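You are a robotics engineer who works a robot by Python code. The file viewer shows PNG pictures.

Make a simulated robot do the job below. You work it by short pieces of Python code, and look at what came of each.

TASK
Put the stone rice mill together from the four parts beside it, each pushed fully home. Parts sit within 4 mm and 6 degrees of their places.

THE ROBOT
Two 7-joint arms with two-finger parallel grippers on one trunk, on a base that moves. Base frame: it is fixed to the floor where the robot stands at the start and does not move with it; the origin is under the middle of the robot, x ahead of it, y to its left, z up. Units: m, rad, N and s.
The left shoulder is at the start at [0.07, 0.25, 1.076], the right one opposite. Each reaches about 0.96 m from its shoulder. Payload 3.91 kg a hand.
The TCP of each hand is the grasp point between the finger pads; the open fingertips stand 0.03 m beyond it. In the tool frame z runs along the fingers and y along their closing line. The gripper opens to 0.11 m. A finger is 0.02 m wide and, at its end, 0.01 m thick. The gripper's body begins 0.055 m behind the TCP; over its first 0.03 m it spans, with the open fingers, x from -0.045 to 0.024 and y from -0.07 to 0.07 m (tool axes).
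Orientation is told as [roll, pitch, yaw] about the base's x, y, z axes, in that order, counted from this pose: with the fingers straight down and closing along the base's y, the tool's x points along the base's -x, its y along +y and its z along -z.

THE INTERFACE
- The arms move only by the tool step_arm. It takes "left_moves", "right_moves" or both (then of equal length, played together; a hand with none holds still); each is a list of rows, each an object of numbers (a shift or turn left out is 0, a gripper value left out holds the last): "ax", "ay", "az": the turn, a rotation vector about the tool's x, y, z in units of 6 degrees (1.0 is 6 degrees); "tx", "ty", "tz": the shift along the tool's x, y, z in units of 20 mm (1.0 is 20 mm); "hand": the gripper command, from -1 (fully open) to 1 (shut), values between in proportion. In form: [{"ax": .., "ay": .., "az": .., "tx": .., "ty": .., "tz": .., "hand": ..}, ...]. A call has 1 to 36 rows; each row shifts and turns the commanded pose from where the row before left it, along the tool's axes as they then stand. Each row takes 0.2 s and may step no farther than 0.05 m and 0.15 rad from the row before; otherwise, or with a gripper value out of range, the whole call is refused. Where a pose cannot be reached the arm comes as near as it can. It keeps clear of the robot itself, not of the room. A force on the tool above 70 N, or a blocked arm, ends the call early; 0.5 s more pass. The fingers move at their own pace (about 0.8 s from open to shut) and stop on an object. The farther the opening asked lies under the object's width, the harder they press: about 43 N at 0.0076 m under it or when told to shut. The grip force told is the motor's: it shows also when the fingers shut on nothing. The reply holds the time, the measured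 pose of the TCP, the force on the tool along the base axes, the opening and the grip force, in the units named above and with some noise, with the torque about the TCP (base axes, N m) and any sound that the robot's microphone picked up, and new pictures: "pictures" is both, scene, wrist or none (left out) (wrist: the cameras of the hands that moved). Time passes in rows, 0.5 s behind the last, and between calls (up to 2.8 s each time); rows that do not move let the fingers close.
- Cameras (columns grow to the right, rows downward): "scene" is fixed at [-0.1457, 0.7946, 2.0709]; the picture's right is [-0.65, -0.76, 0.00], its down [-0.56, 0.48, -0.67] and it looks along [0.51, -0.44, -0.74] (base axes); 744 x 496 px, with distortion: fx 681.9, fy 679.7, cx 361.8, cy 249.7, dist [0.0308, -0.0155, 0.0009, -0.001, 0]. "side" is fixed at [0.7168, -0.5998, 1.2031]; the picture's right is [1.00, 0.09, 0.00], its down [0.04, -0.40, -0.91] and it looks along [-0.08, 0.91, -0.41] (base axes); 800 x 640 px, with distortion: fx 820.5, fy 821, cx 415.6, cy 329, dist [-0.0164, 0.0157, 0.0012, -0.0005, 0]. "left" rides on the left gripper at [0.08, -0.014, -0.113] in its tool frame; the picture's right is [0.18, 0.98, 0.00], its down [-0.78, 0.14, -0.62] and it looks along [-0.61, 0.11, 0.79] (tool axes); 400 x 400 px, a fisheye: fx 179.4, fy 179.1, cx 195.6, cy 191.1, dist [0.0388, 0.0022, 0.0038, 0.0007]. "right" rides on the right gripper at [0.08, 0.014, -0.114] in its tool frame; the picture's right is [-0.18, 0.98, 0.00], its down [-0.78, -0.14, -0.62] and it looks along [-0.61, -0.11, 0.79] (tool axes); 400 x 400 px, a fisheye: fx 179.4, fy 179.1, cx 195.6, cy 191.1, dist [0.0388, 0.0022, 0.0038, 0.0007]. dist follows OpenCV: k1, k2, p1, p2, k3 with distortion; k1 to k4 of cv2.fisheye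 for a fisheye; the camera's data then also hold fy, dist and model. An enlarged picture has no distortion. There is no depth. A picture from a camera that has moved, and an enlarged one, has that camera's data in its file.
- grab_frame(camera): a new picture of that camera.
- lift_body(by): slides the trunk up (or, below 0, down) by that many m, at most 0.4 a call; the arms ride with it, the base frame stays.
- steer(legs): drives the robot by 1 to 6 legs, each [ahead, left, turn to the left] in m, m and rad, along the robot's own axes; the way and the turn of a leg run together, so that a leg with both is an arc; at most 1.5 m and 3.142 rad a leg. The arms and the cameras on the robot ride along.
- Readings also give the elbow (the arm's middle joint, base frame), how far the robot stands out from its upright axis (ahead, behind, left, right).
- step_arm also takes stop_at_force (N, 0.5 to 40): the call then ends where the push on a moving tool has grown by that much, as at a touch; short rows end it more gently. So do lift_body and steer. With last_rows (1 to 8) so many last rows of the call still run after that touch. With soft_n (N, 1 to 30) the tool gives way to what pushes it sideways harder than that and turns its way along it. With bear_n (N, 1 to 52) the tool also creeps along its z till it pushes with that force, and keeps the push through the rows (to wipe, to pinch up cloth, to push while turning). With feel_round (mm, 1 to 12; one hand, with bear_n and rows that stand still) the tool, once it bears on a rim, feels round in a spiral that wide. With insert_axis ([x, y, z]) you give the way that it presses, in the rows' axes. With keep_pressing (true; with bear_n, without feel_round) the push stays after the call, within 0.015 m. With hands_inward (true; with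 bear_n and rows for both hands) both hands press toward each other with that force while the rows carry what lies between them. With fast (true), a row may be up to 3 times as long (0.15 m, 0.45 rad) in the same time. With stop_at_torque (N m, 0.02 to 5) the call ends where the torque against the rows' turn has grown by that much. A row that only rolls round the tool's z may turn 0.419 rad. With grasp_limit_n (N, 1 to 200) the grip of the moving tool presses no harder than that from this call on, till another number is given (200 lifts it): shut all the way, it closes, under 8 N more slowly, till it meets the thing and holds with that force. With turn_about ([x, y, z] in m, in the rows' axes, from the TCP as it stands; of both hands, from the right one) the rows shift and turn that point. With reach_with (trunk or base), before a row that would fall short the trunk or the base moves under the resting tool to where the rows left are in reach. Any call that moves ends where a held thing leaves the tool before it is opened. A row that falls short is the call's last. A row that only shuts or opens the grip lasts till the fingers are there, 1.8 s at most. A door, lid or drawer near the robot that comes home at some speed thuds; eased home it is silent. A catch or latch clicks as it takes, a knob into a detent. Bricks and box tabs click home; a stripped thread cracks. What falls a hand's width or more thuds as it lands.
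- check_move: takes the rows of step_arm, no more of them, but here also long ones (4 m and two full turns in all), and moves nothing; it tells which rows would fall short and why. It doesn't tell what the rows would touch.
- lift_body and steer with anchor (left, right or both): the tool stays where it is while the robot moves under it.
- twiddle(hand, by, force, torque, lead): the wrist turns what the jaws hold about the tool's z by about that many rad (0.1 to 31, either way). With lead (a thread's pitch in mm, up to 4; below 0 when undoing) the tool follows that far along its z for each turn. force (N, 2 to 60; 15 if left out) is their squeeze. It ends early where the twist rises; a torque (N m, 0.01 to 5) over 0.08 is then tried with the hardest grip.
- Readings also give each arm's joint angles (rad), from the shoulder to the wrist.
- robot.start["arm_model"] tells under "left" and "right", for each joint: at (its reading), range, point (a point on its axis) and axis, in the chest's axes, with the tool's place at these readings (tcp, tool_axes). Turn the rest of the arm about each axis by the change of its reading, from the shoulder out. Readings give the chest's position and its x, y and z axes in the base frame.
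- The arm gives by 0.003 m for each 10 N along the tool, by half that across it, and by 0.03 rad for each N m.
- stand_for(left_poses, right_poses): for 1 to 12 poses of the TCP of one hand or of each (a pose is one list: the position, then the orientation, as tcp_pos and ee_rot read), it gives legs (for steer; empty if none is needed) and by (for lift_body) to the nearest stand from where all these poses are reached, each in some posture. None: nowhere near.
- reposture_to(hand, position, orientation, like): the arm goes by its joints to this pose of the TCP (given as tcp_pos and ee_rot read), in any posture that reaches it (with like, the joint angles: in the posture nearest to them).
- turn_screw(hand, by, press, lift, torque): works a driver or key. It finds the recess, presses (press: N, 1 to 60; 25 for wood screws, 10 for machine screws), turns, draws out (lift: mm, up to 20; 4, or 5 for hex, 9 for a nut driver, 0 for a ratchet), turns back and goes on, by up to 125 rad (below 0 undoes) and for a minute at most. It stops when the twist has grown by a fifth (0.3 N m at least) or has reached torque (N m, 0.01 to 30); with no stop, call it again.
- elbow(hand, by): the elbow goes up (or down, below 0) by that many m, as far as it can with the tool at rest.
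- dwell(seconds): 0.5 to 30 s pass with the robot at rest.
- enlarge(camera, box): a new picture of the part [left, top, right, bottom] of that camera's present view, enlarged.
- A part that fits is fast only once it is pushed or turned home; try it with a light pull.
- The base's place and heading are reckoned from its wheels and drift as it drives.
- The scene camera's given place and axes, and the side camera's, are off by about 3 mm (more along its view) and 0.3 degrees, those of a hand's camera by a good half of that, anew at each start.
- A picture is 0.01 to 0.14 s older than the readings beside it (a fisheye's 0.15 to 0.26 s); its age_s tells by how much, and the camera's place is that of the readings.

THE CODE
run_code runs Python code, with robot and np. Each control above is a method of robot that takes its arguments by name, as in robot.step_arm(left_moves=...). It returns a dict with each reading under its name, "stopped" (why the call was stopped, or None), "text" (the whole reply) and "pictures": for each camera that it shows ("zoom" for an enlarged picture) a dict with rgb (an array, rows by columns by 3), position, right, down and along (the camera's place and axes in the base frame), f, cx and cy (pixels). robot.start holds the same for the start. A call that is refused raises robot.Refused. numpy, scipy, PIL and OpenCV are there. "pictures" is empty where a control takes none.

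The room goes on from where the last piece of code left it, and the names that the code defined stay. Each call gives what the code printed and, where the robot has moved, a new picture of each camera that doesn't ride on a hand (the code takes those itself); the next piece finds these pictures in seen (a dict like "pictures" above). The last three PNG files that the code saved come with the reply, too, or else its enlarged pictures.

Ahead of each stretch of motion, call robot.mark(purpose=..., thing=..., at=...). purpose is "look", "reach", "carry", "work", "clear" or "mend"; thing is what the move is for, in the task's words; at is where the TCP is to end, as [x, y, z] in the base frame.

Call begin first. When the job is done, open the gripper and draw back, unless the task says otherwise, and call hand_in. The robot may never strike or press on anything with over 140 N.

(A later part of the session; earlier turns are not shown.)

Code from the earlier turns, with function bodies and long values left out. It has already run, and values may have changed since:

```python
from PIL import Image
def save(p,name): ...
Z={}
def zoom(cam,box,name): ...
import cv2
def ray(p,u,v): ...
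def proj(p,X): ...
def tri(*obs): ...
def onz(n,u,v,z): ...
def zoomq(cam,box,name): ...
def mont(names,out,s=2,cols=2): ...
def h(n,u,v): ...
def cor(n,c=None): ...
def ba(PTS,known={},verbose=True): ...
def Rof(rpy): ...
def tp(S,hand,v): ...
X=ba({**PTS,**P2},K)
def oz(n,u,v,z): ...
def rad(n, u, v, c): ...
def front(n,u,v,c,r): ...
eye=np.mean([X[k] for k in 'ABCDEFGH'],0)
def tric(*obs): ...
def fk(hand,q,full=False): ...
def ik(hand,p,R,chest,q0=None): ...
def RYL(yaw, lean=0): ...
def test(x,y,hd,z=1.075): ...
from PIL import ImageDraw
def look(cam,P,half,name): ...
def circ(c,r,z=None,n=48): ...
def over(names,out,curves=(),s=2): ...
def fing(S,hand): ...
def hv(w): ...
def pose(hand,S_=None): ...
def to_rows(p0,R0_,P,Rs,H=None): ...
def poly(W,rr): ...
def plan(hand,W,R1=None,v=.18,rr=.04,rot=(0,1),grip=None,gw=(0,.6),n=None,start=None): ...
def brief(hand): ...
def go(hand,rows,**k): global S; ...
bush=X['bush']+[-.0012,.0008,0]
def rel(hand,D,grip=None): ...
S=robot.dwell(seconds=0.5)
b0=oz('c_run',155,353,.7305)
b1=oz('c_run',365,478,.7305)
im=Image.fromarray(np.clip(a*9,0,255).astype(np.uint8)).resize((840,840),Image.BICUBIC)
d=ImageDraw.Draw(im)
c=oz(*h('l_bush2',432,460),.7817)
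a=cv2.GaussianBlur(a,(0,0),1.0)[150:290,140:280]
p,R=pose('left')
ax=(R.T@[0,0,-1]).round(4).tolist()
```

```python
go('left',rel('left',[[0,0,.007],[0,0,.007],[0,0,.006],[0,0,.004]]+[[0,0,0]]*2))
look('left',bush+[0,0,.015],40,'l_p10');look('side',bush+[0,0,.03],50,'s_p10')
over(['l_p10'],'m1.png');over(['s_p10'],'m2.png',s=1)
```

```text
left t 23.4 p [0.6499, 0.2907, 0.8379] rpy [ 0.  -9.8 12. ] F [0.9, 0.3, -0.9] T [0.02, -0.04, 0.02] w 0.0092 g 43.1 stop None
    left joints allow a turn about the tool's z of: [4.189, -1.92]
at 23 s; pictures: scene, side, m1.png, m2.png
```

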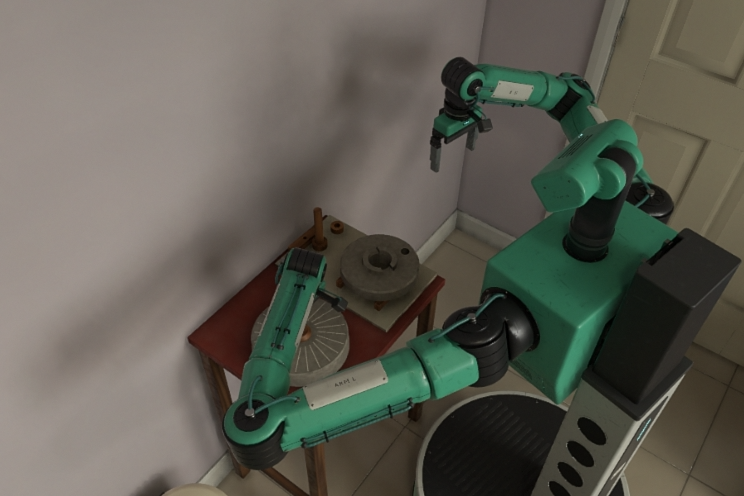

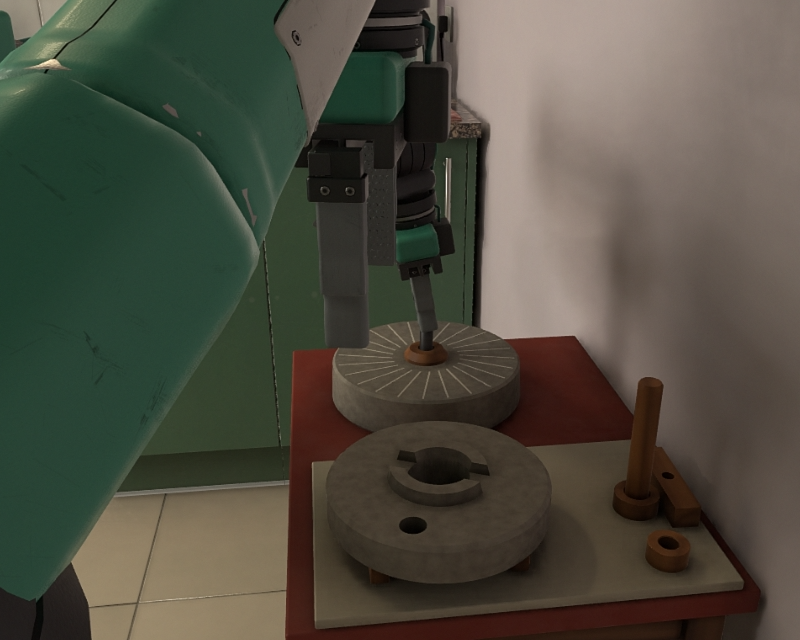

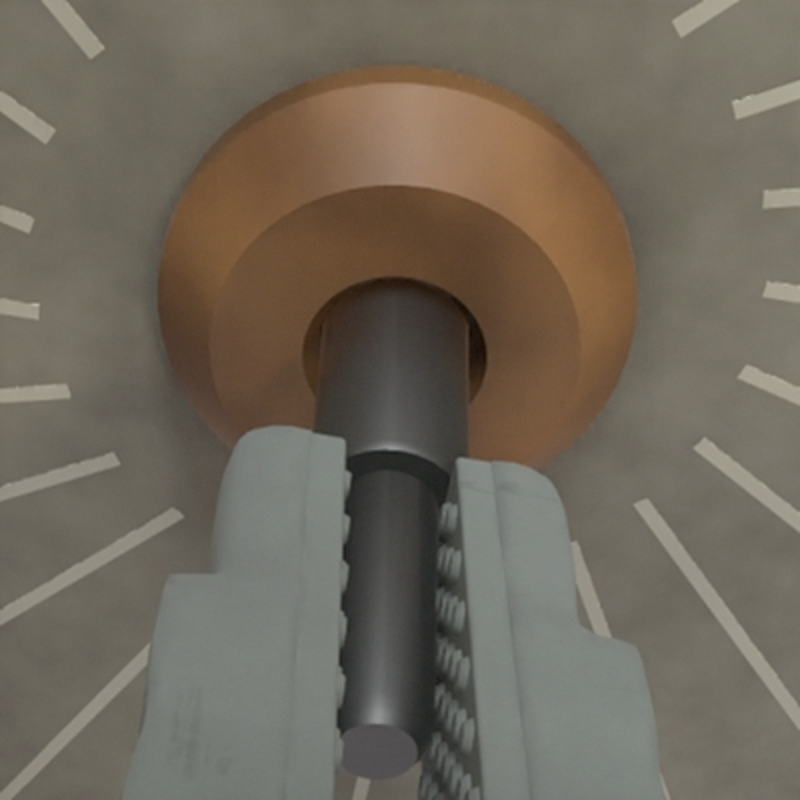

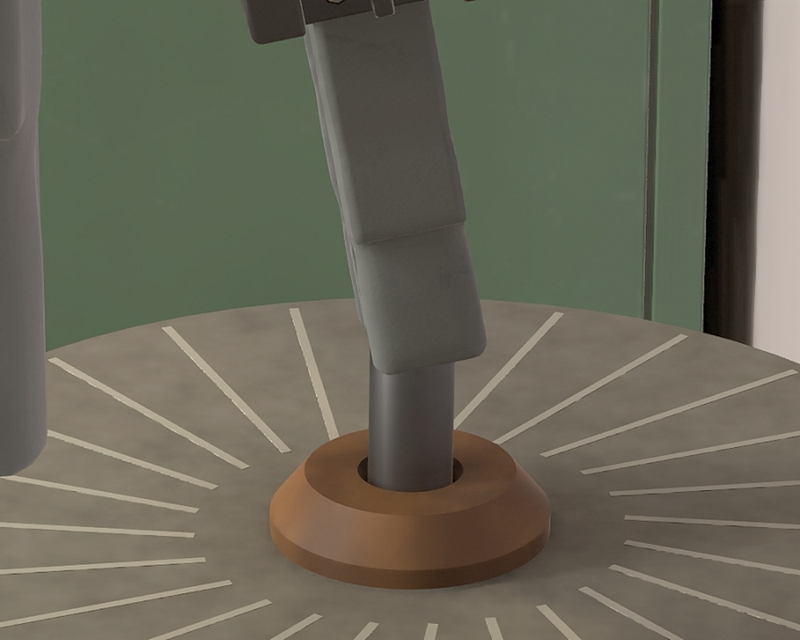

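```python
go('left',rel('left',[[0,0,-.003],[0,0,-.002]]))
robot.mark(purpose='clear',thing='pivot pin',at=[.649,.29,.89])
p,R=pose('left')
Rr=RYL(-12.7,0)
g_run=np.array([.6835,.0118,.8195])
pc=p-[0,0,max(0,S['left_contact_force'][2])*.00044]
rows=[dict(hand=hv(.04))]+rel('left',[[0,0,.008]])
go('left',rows)
robot.mark(purpose='reach',thing='runner stone',at=g_run.tolist())
p,R=pose('left')
rows=plan('left',[[p[0],p[1],.905],g_run+[0,0,.075],g_run+[0,0,.022]],Rr,v=.18,rr=.035,rot=(.15,.8),grip=.11,gw=(0,1))
go('left',rows)
look('left',eye,75,'l_r1');look('side',eye+[0,0,.0],75,'s_r1');look('side',bush+[0,0,.03],50,'s_p11')
cv=[circ(eye,.03),circ(eye,.043),circ(X['rhole'],.0114),fing(S,'left')]
over(['l_r1'],'m1.png',cv);over(['s_r1'],'m2.png',cv,s=1);over(['s_p11'],'m3.png',[circ(X['bush'],.0033,.835,12),circ(X['bush'],.008,.802,20)],s=1)
```

```text
left t 24.0 p [0.6499, 0.29, 0.8357] rpy [ 0.  -9.8 12. ] F [-1.1, -0.2, 3.8] T [0.04, 0.01, -0.01] w 0.0091 g 43.1 stop None
    left joints allow a turn about the tool's z of: [4.189, -1.92]
left t 25.5 p [0.6493, 0.2887, 0.8414] rpy [ 0.3 -9.9 12.1] F [0.3, -0.9, -0.8] T [0.0, 0.03, -0.01] w 0.0399 g 0.0 stop None
    left joints allow a turn about the tool's z of: [4.189, -1.92]
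left t 29.1 p [0.6833, 0.0132, 0.8405] rpy [  0.1  -0.3 -12.7] F [0.1, -0.2, 0.0] T [0.0, 0.0, 0.02] w 0.1099 g 0.0 stop None
    left joints allow a turn about the tool's z of: [4.014, -1.92]
at 29 s; pictures: scene, side, m1.png, m2.png, m3.png
```

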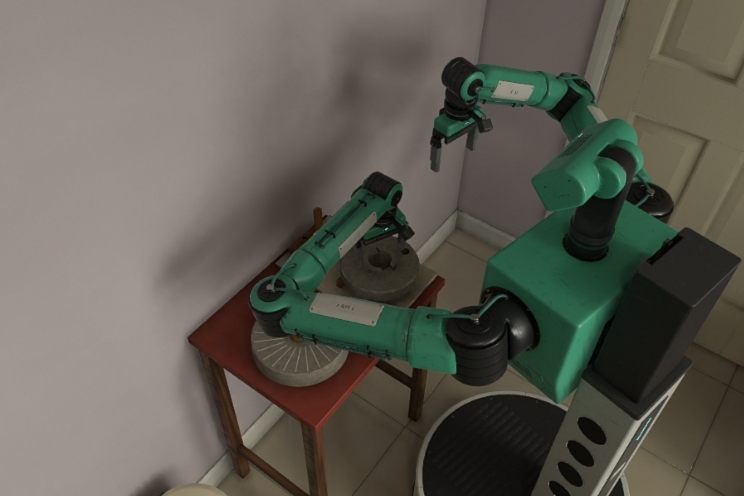

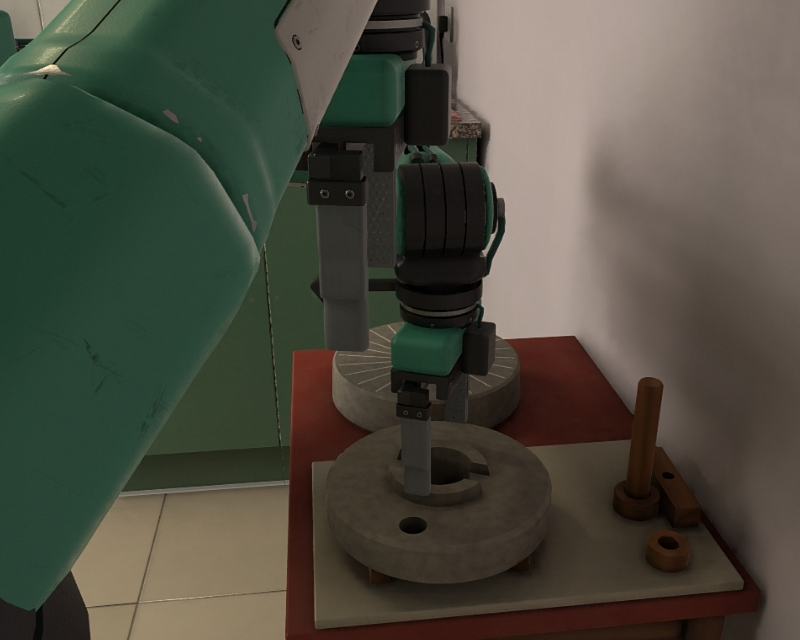

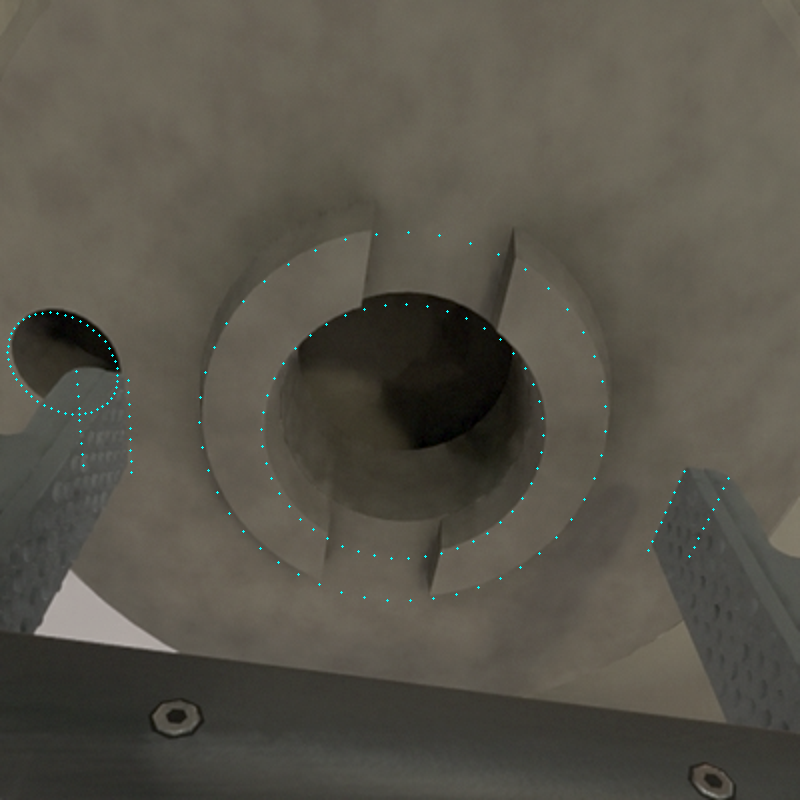

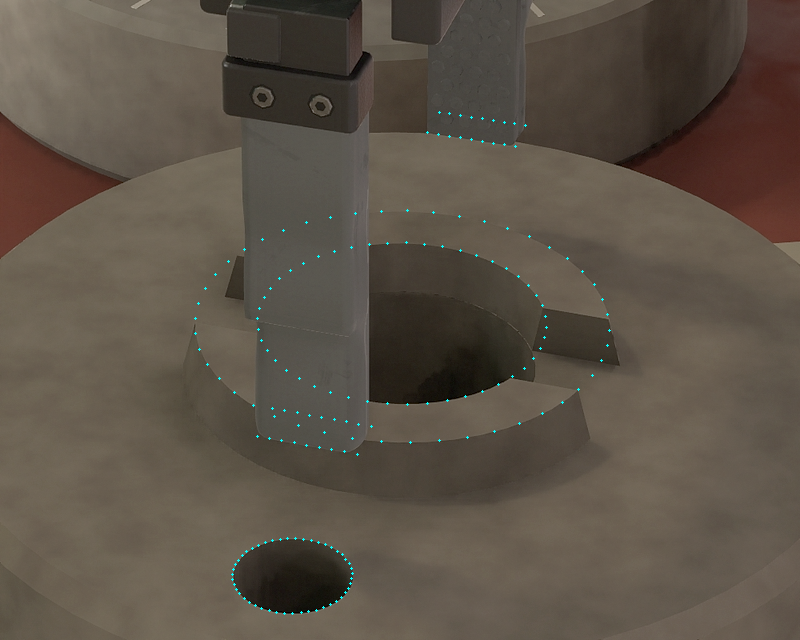

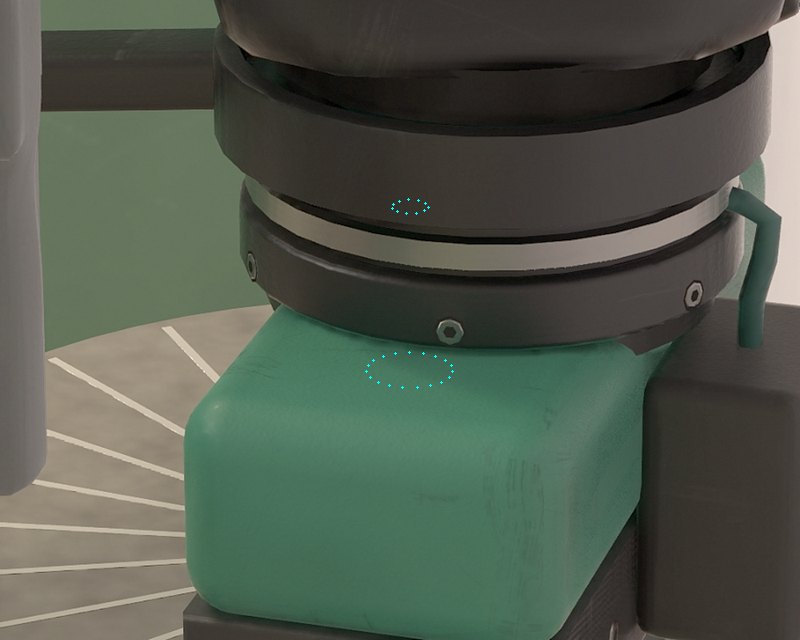

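```python
go('left',rel('left',[[.0001,-.0003,-.005]]*3+[[0,0,-.004],[0,0,-.002],[0,0,-.0015]]),stop_at_force=4)
go('left',[dict(hand=1.0)])
look('left',eye,75,'l_r2');look('side',eye+[0,0,.0],75,'s_r2')
cv=[circ(eye,.03),circ(eye,.043),circ(X['rhole'],.0114),fing(S,'left')]
over(['l_r2'],'m1.png',cv);over(['s_r2'],'m2.png',s=2)
```

```text
left t 30.7 p [0.6817, 0.0123, 0.8199] rpy [  0.1  -0.3 -12.7] F [-0.3, 0.0, 0.6] T [-0.04, 0.0, -0.03] w 0.1099 g 0.0 stop None
    left joints allow a turn about the tool's z of: [4.014, -1.92]
left t 31.7 p [0.6807, 0.0121, 0.8195] rpy [  0.   -0.3 -12.8] F [-0.1, -1.2, -0.5] T [0.0, -0.02, 0.02] w 0.0918 g 42.8 stop None
    left joints allow a turn about the tool's z of: [4.014, -1.92]
at 32 s; pictures: scene, side, m1.png, m2.png
```

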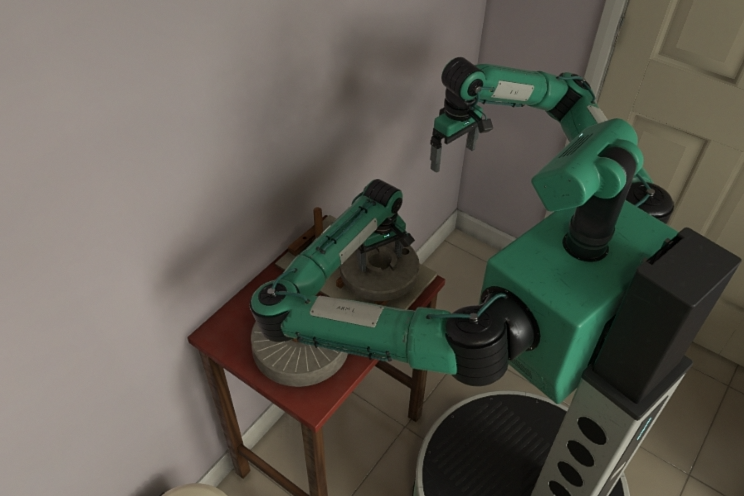

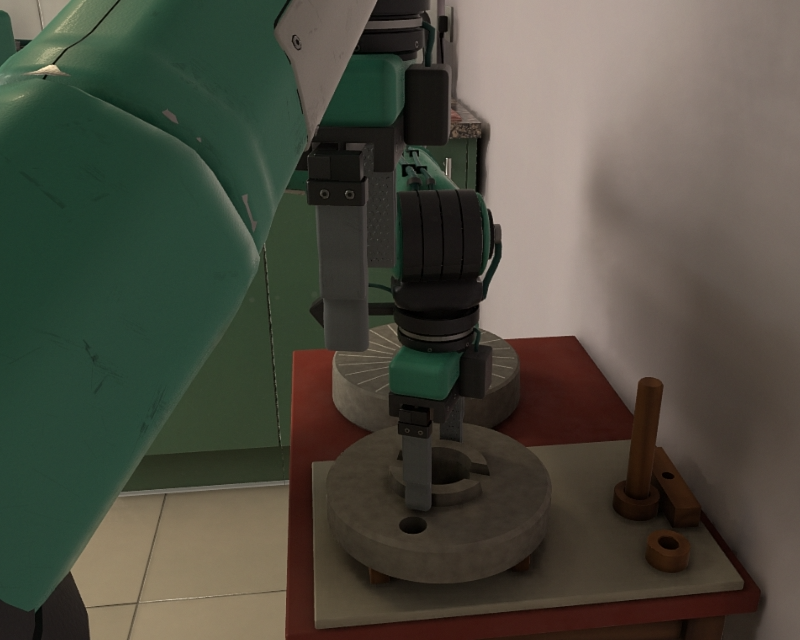

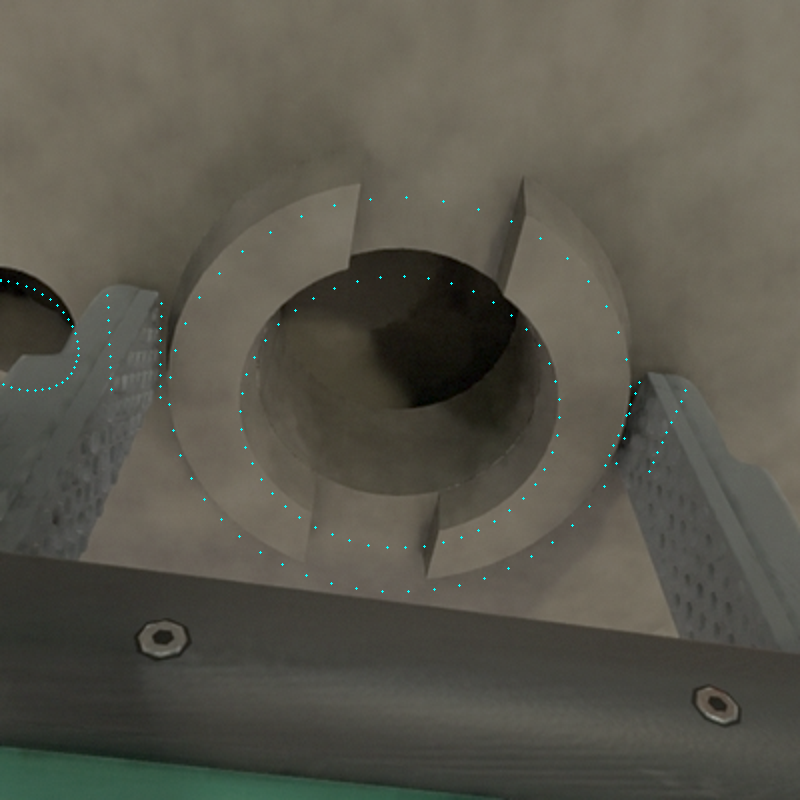

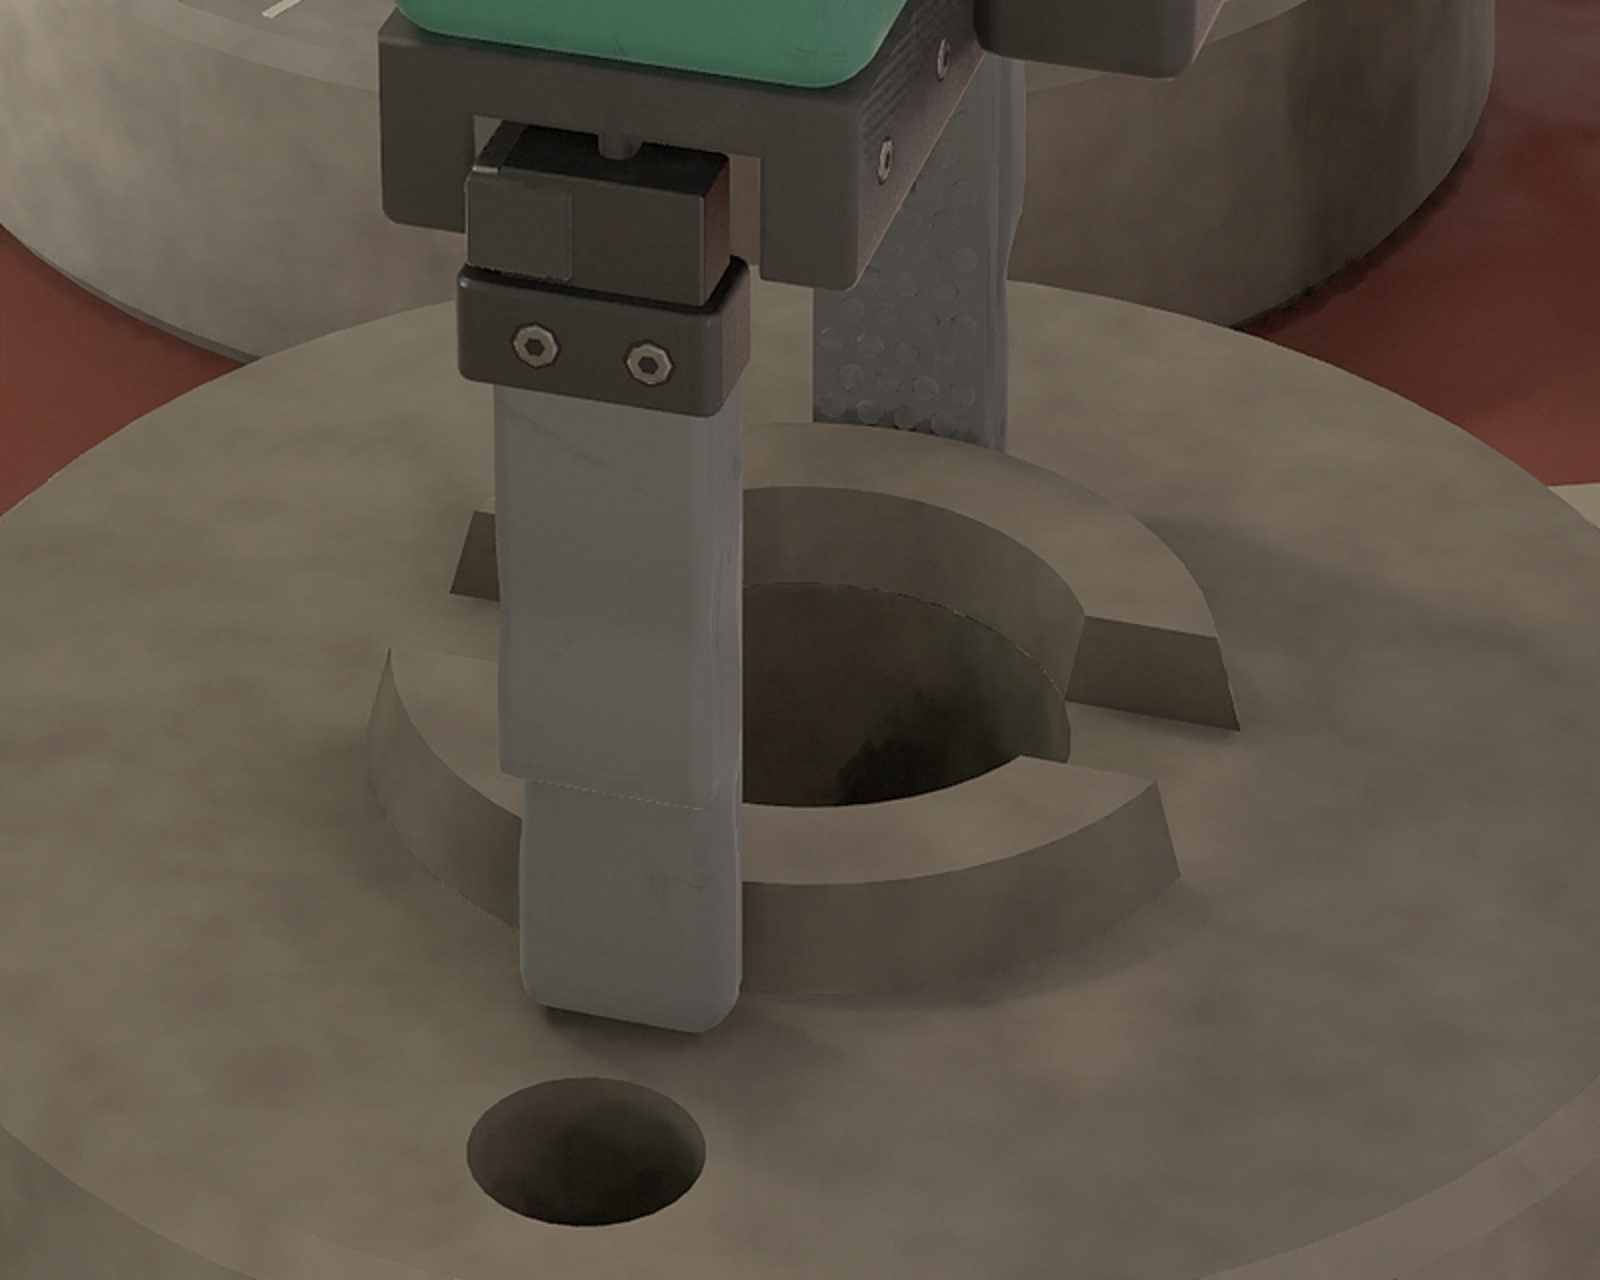

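```python
robot.mark(purpose='carry',thing='runner stone',at=[.6513,.2905,.838])
go('left',rel('left',[[0,0,.002],[0,0,.003],[0,0,.003],[0,0,.003],[0,0,.003],[0,0,.003]]))
print(S['left_joint angles'])
zoomq('left',[110,95,270,255],'l_r3');look('side',eye+[0,0,-.02],110,'s_r3')
over(['l_r3'],'m1.png',[fing(S,'left')]);over(['s_r3'],'m2.png',[circ(eye,.043),circ(X['rhole'],.0114)],s=2)
```

```text
left t 33.6 p [0.6825, 0.0123, 0.8369] rpy [  0.   -0.3 -12.7] F [-0.5, 0.5, -0.3] T [-0.01, -0.04, -0.03] w 0.0156 g 0.1 stop stopped in row 6 (left hand): the held thing left the tool; the commanded pose is now the measured one
    left joints allow a turn about the tool's z of: [4.189, -1.92]
    stopped in row 6 (left hand): the held thing left the tool; the commanded pose is now the measured one
[1.346, 0.517, -1.421, 1.918, 1.391, -1.667, 1.157]
at 34 s; pictures: scene, side, m1.png, m2.png
```

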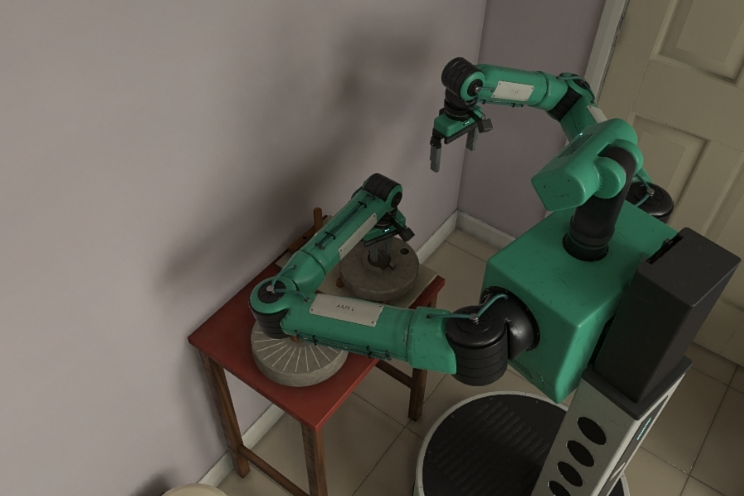

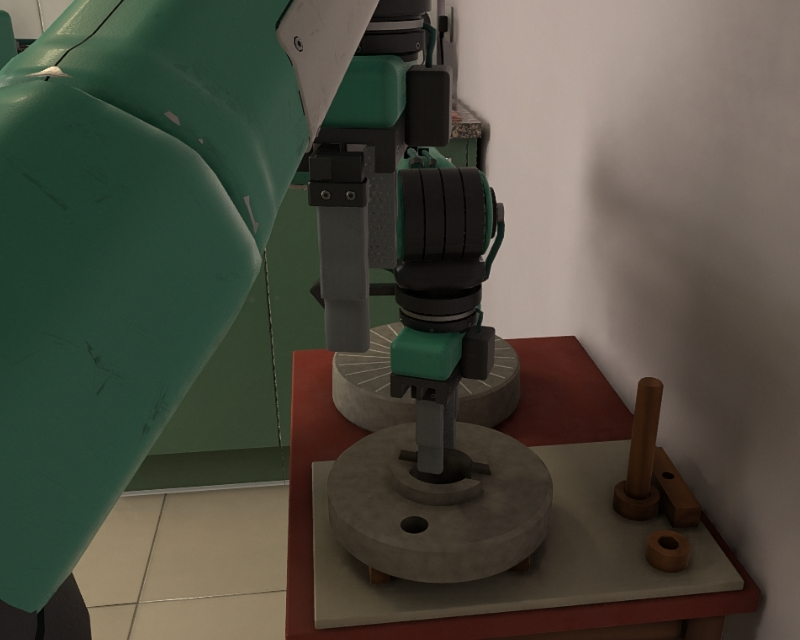

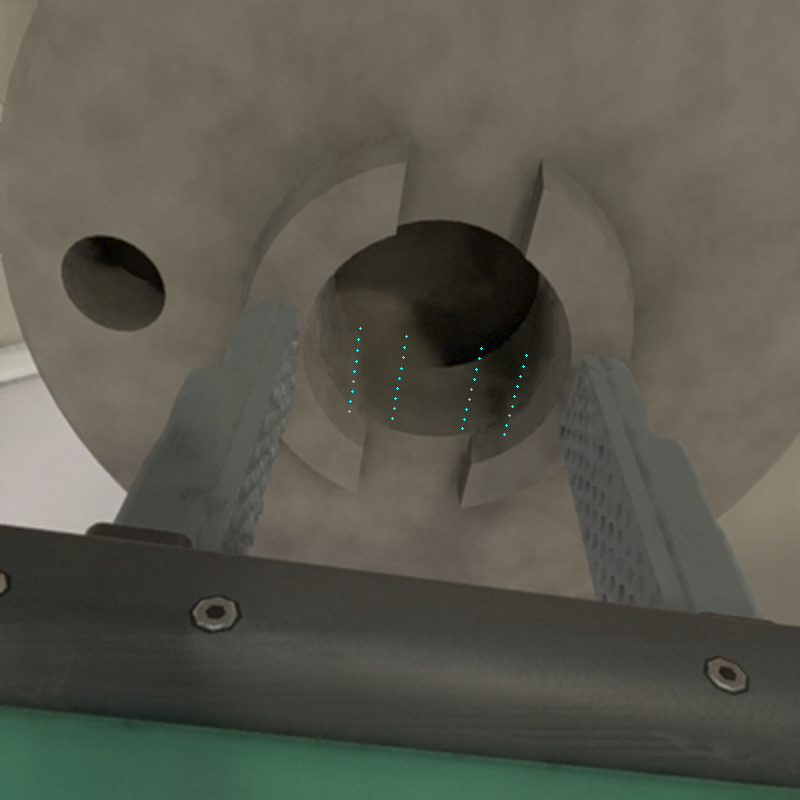

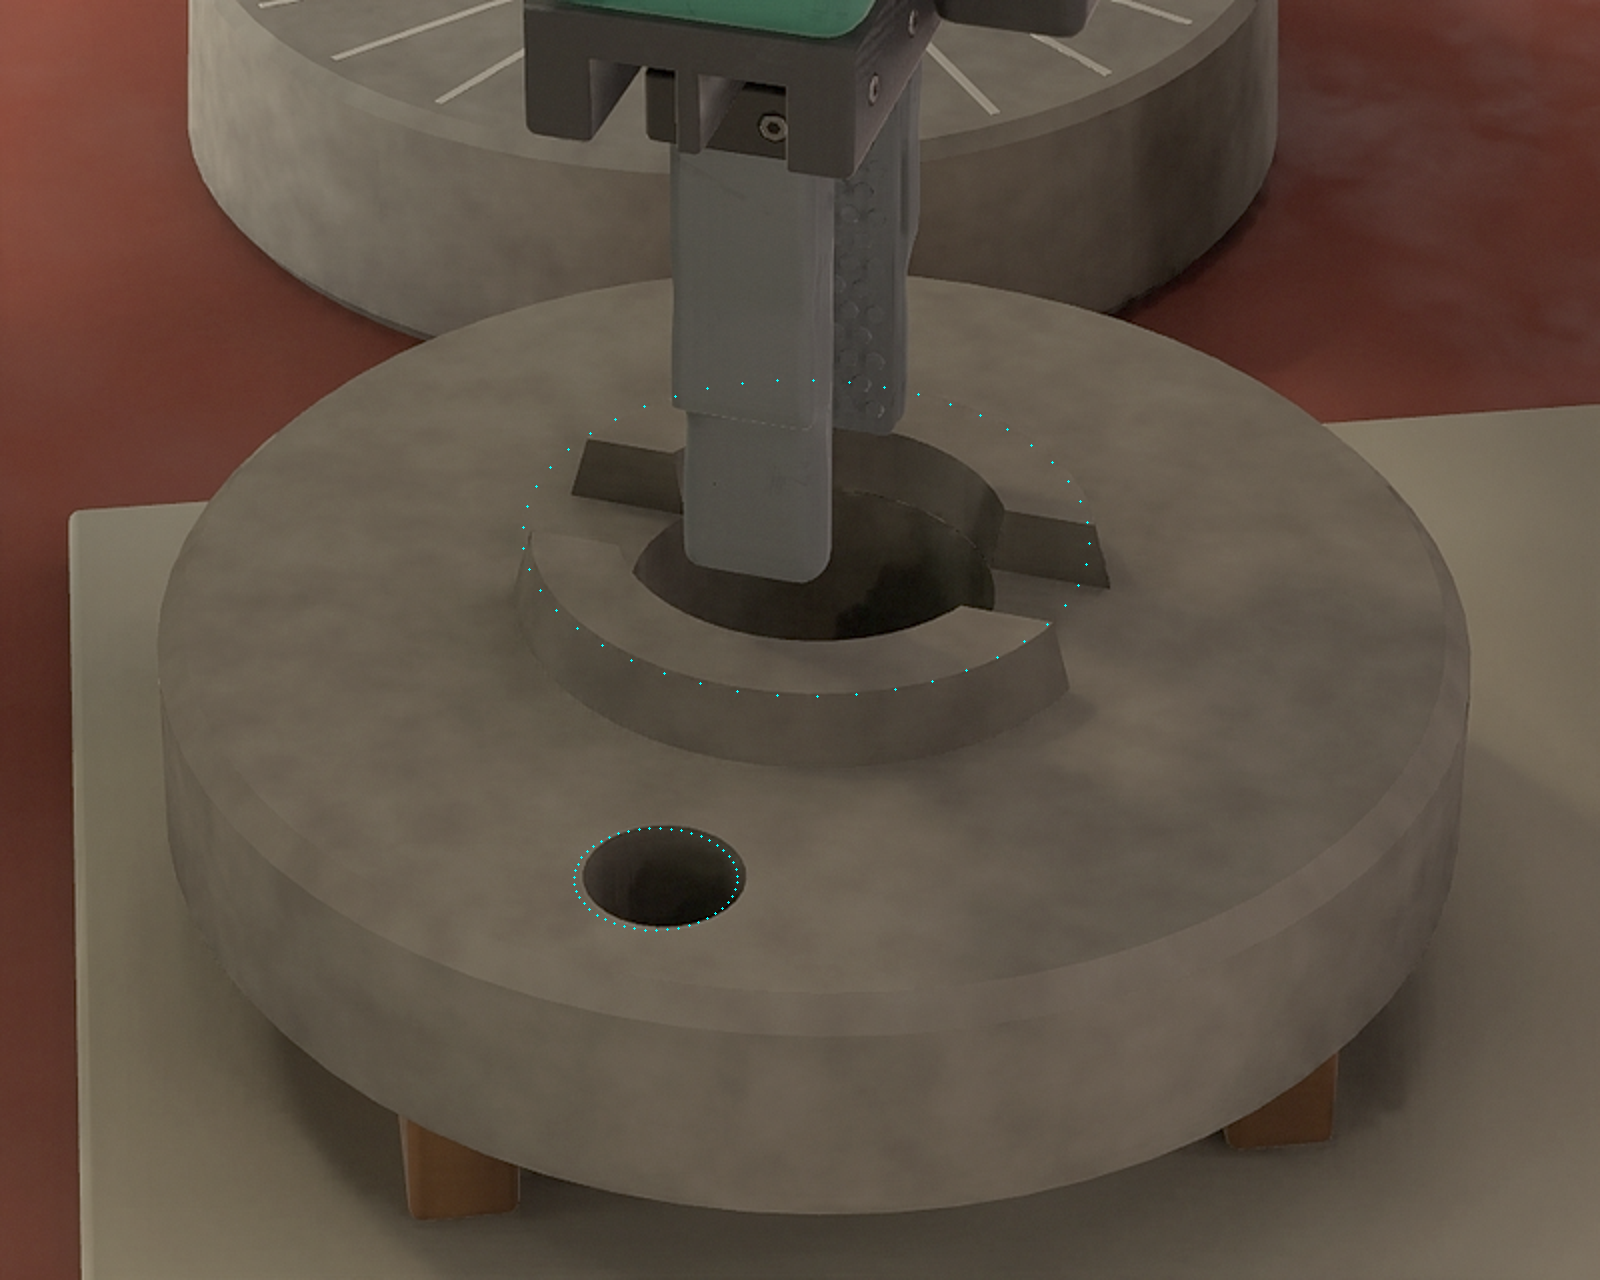

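```python
S=robot.dwell(seconds=.5);brief('left')
hole=oz(*h('s_r3',664,876),.7877);print(hole-X['rhole'])
pts={k:oz(*h('s_r3',*uv),.7987) for k,uv in dict(F=(588,439),E=(1094,524),B=(1053,622),A=(531,531),C=(961,605)).items()}
for k in pts: print(k,((pts[k]-X[k])*1000).round(1))
eye2=eye+np.mean([pts[k]-X[k] for k in 'FEBA'],0);print(eye2)
fo=np.array([.6833,.0132,0])+Rr@[0,-.065,0];fo2=np.array([.6833,.0132,0])+Rr@[0,-.069,0]
print(rad('s_r1',305,447,fo),rad('s_r1',298,328,fo2))
look('left',eye,60,'l_r4');look('right',eye,28,'r_r4')
cv=[circ(eye2,.0282,.7877),circ(eye2,.0282,.751),fing(S,'left')]
over(['l_r4','r_r4'],'m1.png',cv)
look('scene',tp(S,'right',[0,0,0]),30,'c_f');over(['c_f'],'m2.png',s=1)
```

```text
left t 34.1 p [0.6822, 0.0124, 0.8371] rpy [  0.1  -0.2 -12.7] F [-0.8, -0.2, 0.1] T [0.01, 0.0, -0.02] w 0.0 g 32.7 stop None
[ 1.06368987e-03  7.71491487e-04 -3.30604373e-05]
F [ 0.9  0.6 -0. ]
E [ 1.   1.3 -0.1]
B [ 1.   0.9 -0. ]
A [ 1.1  0.6 -0. ]
C [ 0.9  1.1 -0. ]
[0.68477891 0.01302726 0.79869314]
(0.0, np.float64(0.8104)) (0.0, np.float64(0.8397))
at 34 s; pictures: scene, side, m1.png, m2.png
```

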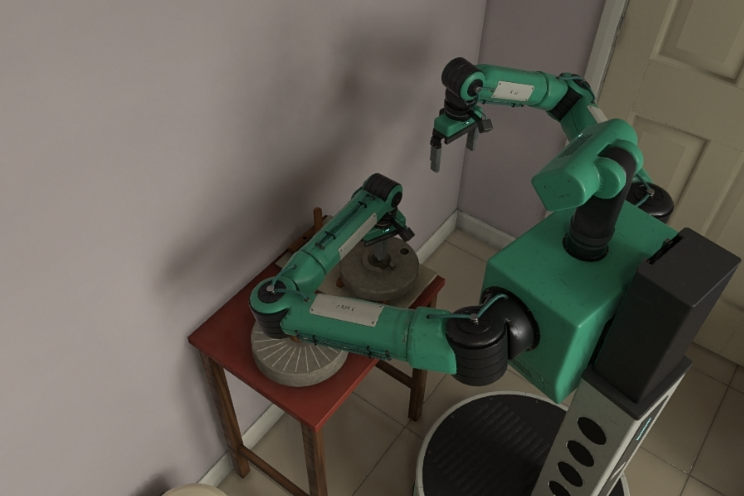

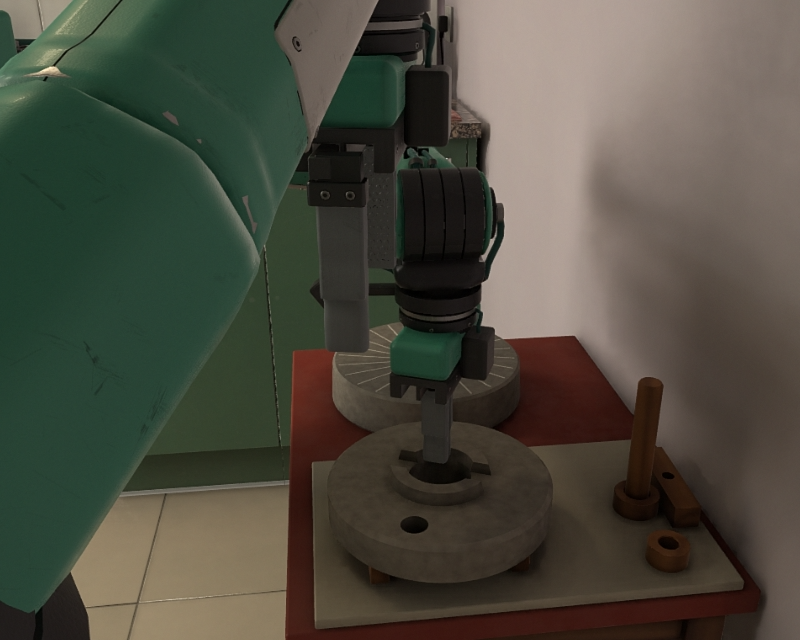

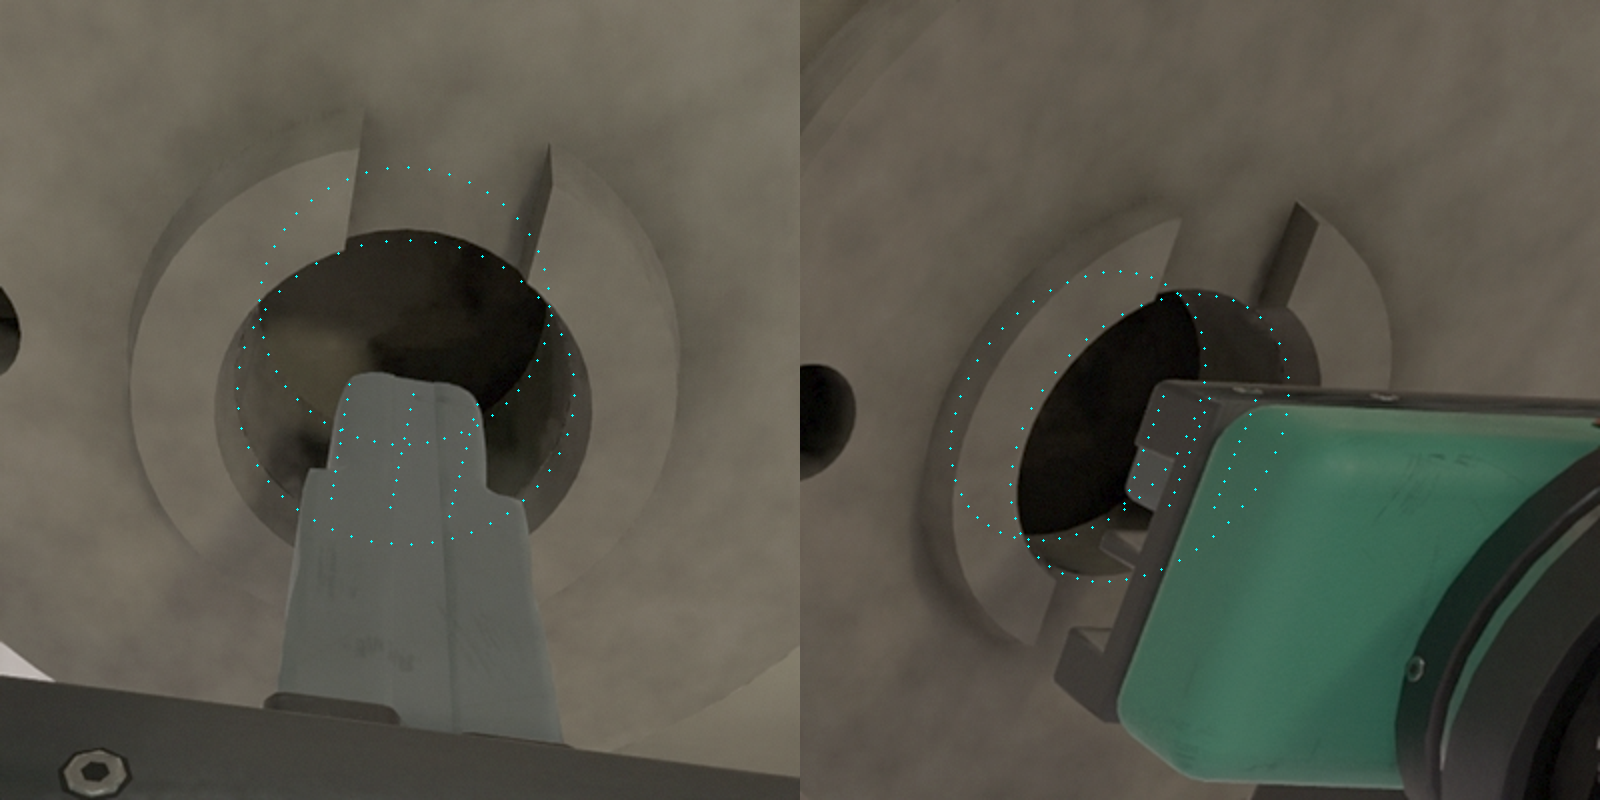

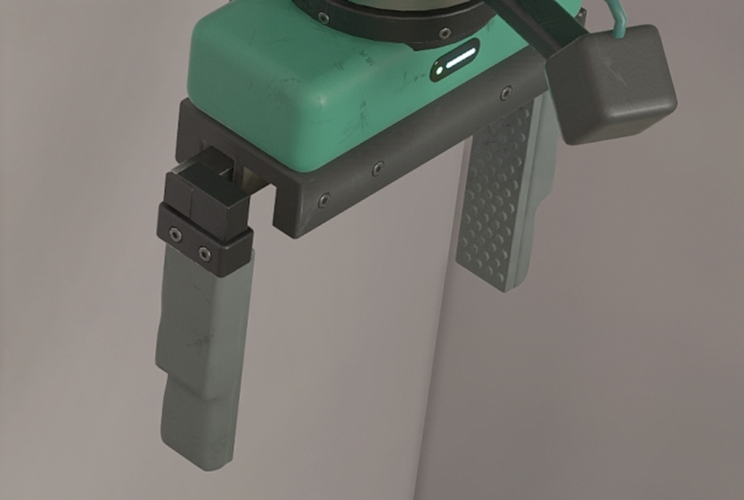

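```python
robot.mark(purpose='mend',thing='runner stone',at=[.684,.013,.802])
rows=rel('left',[[.0005,.0002,-.006],[.0004,.0001,-.009],[0,0,-.009],[0,0,-.007],[0,0,-.004]],grip=.022)+[dict(hand=-1.0)]
go('left',rows)
zoomq('left',[120,85,280,245],'l_r5');look('side',eye,75,'s_r5')
over(['l_r5'],'m1.png',[fing(S,'left')]);over(['s_r5'],'m2.png',[circ(eye2,.043),circ(hole,.0114)],s=1)
```

```text
left t 40.6 p [0.6835, 0.0138, 0.8024] rpy [  0.1  -0.2 -12.7] F [2.5, 1.5, 2.9] T [0.02, -0.03, -0.01] w 0.0309 g 0.1 stop None
    left joints allow a turn about the tool's z of: [4.189, -1.92]
at 41 s; pictures: scene, side, m1.png, m2.png
```

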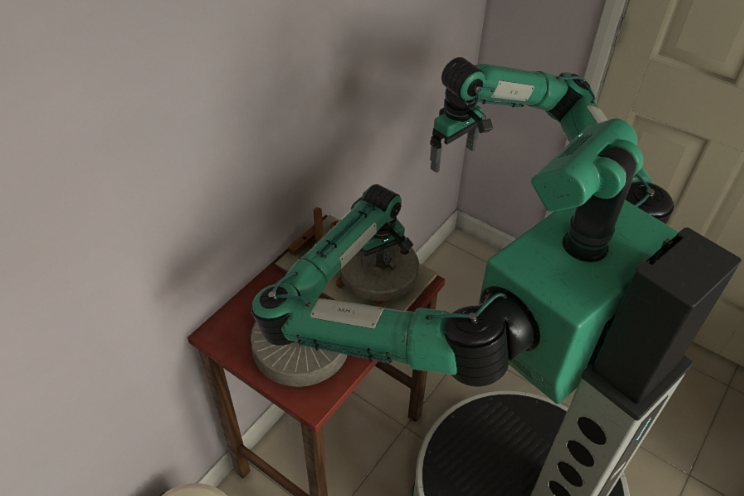

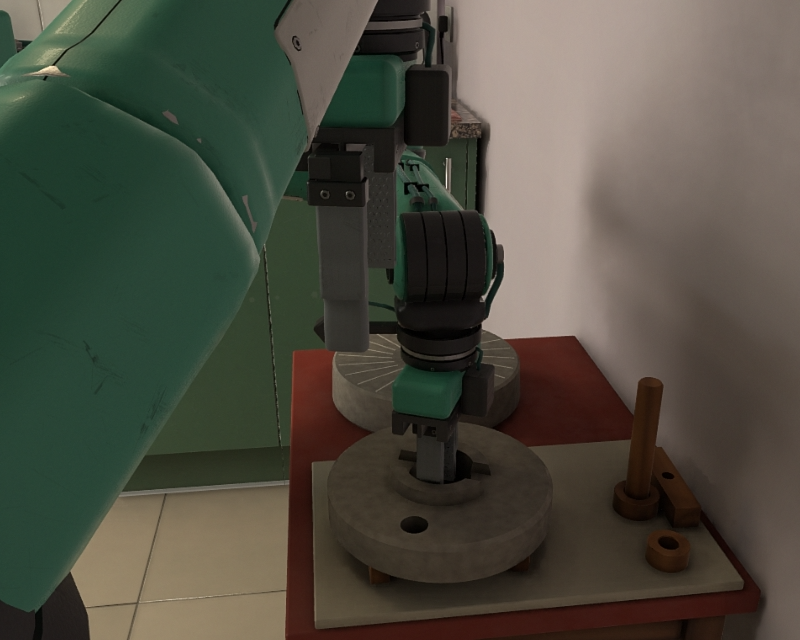

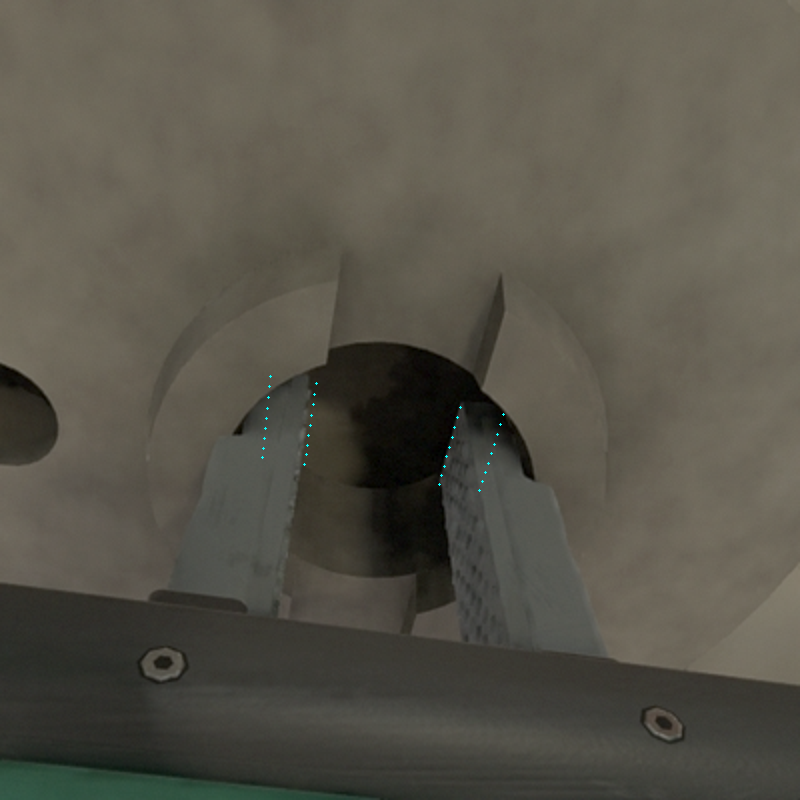

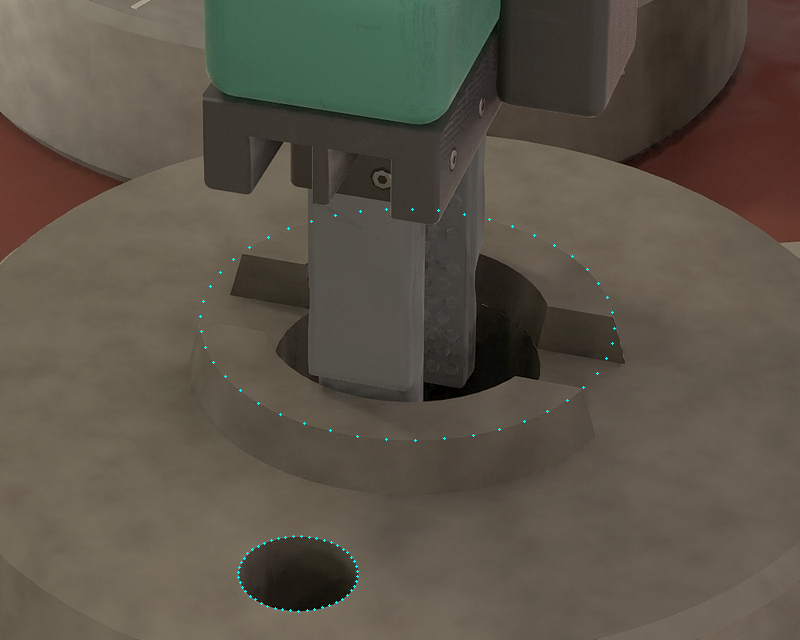

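```python
robot.mark(purpose='carry',thing='runner stone',at=[.6513,.2905,.821])
f0=S['left_contact_force'][2]
for i in range(3):
    go('left',rel('left',[[.0002*(i==0),.0001*(i==0),.003]]*2))
    f=S['left_contact_force'][2]
    if f0-f<8: break
    f0=f
zoomq('left',[120,85,280,245],'l_r6');look('side',eye,75,'s_r6')
over(['l_r6'],'m1.png',[fing(S,'left')]);over(['s_r6'],'m2.png',[circ(eye2,.043),circ(hole,.0114)],s=1)
```

```text
left t 42.1 p [0.6835, 0.0138, 0.8024] rpy [  0.1  -0.2 -12.7] F [-2.3, 1.3, -16.6] T [0.0, -0.14, -0.01] w 0.0309 g 0.0 stop None
    left joints allow a turn about the tool's z of: [4.189, -1.92]
left t 43.7 p [0.6842, 0.0131, 0.8054] rpy [  0.    0.  -12.7] F [1.3, 0.3, -24.9] T [0.01, -0.03, 0.0] w 0.0309 g 0.1 stop None
    left joints allow a turn about the tool's z of: [4.189, -1.92]
left t 45.3 p [0.6837, 0.0124, 0.8131] rpy [ -0.2  -0.3 -12.8] F [-0.1, 0.7, -23.7] T [-0.02, -0.03, -0.02] w 0.0309 g 0.0 stop None
    left joints allow a turn about the tool's z of: [4.189, -1.92]
at 45 s; pictures: scene, side, m1.png, m2.png
```

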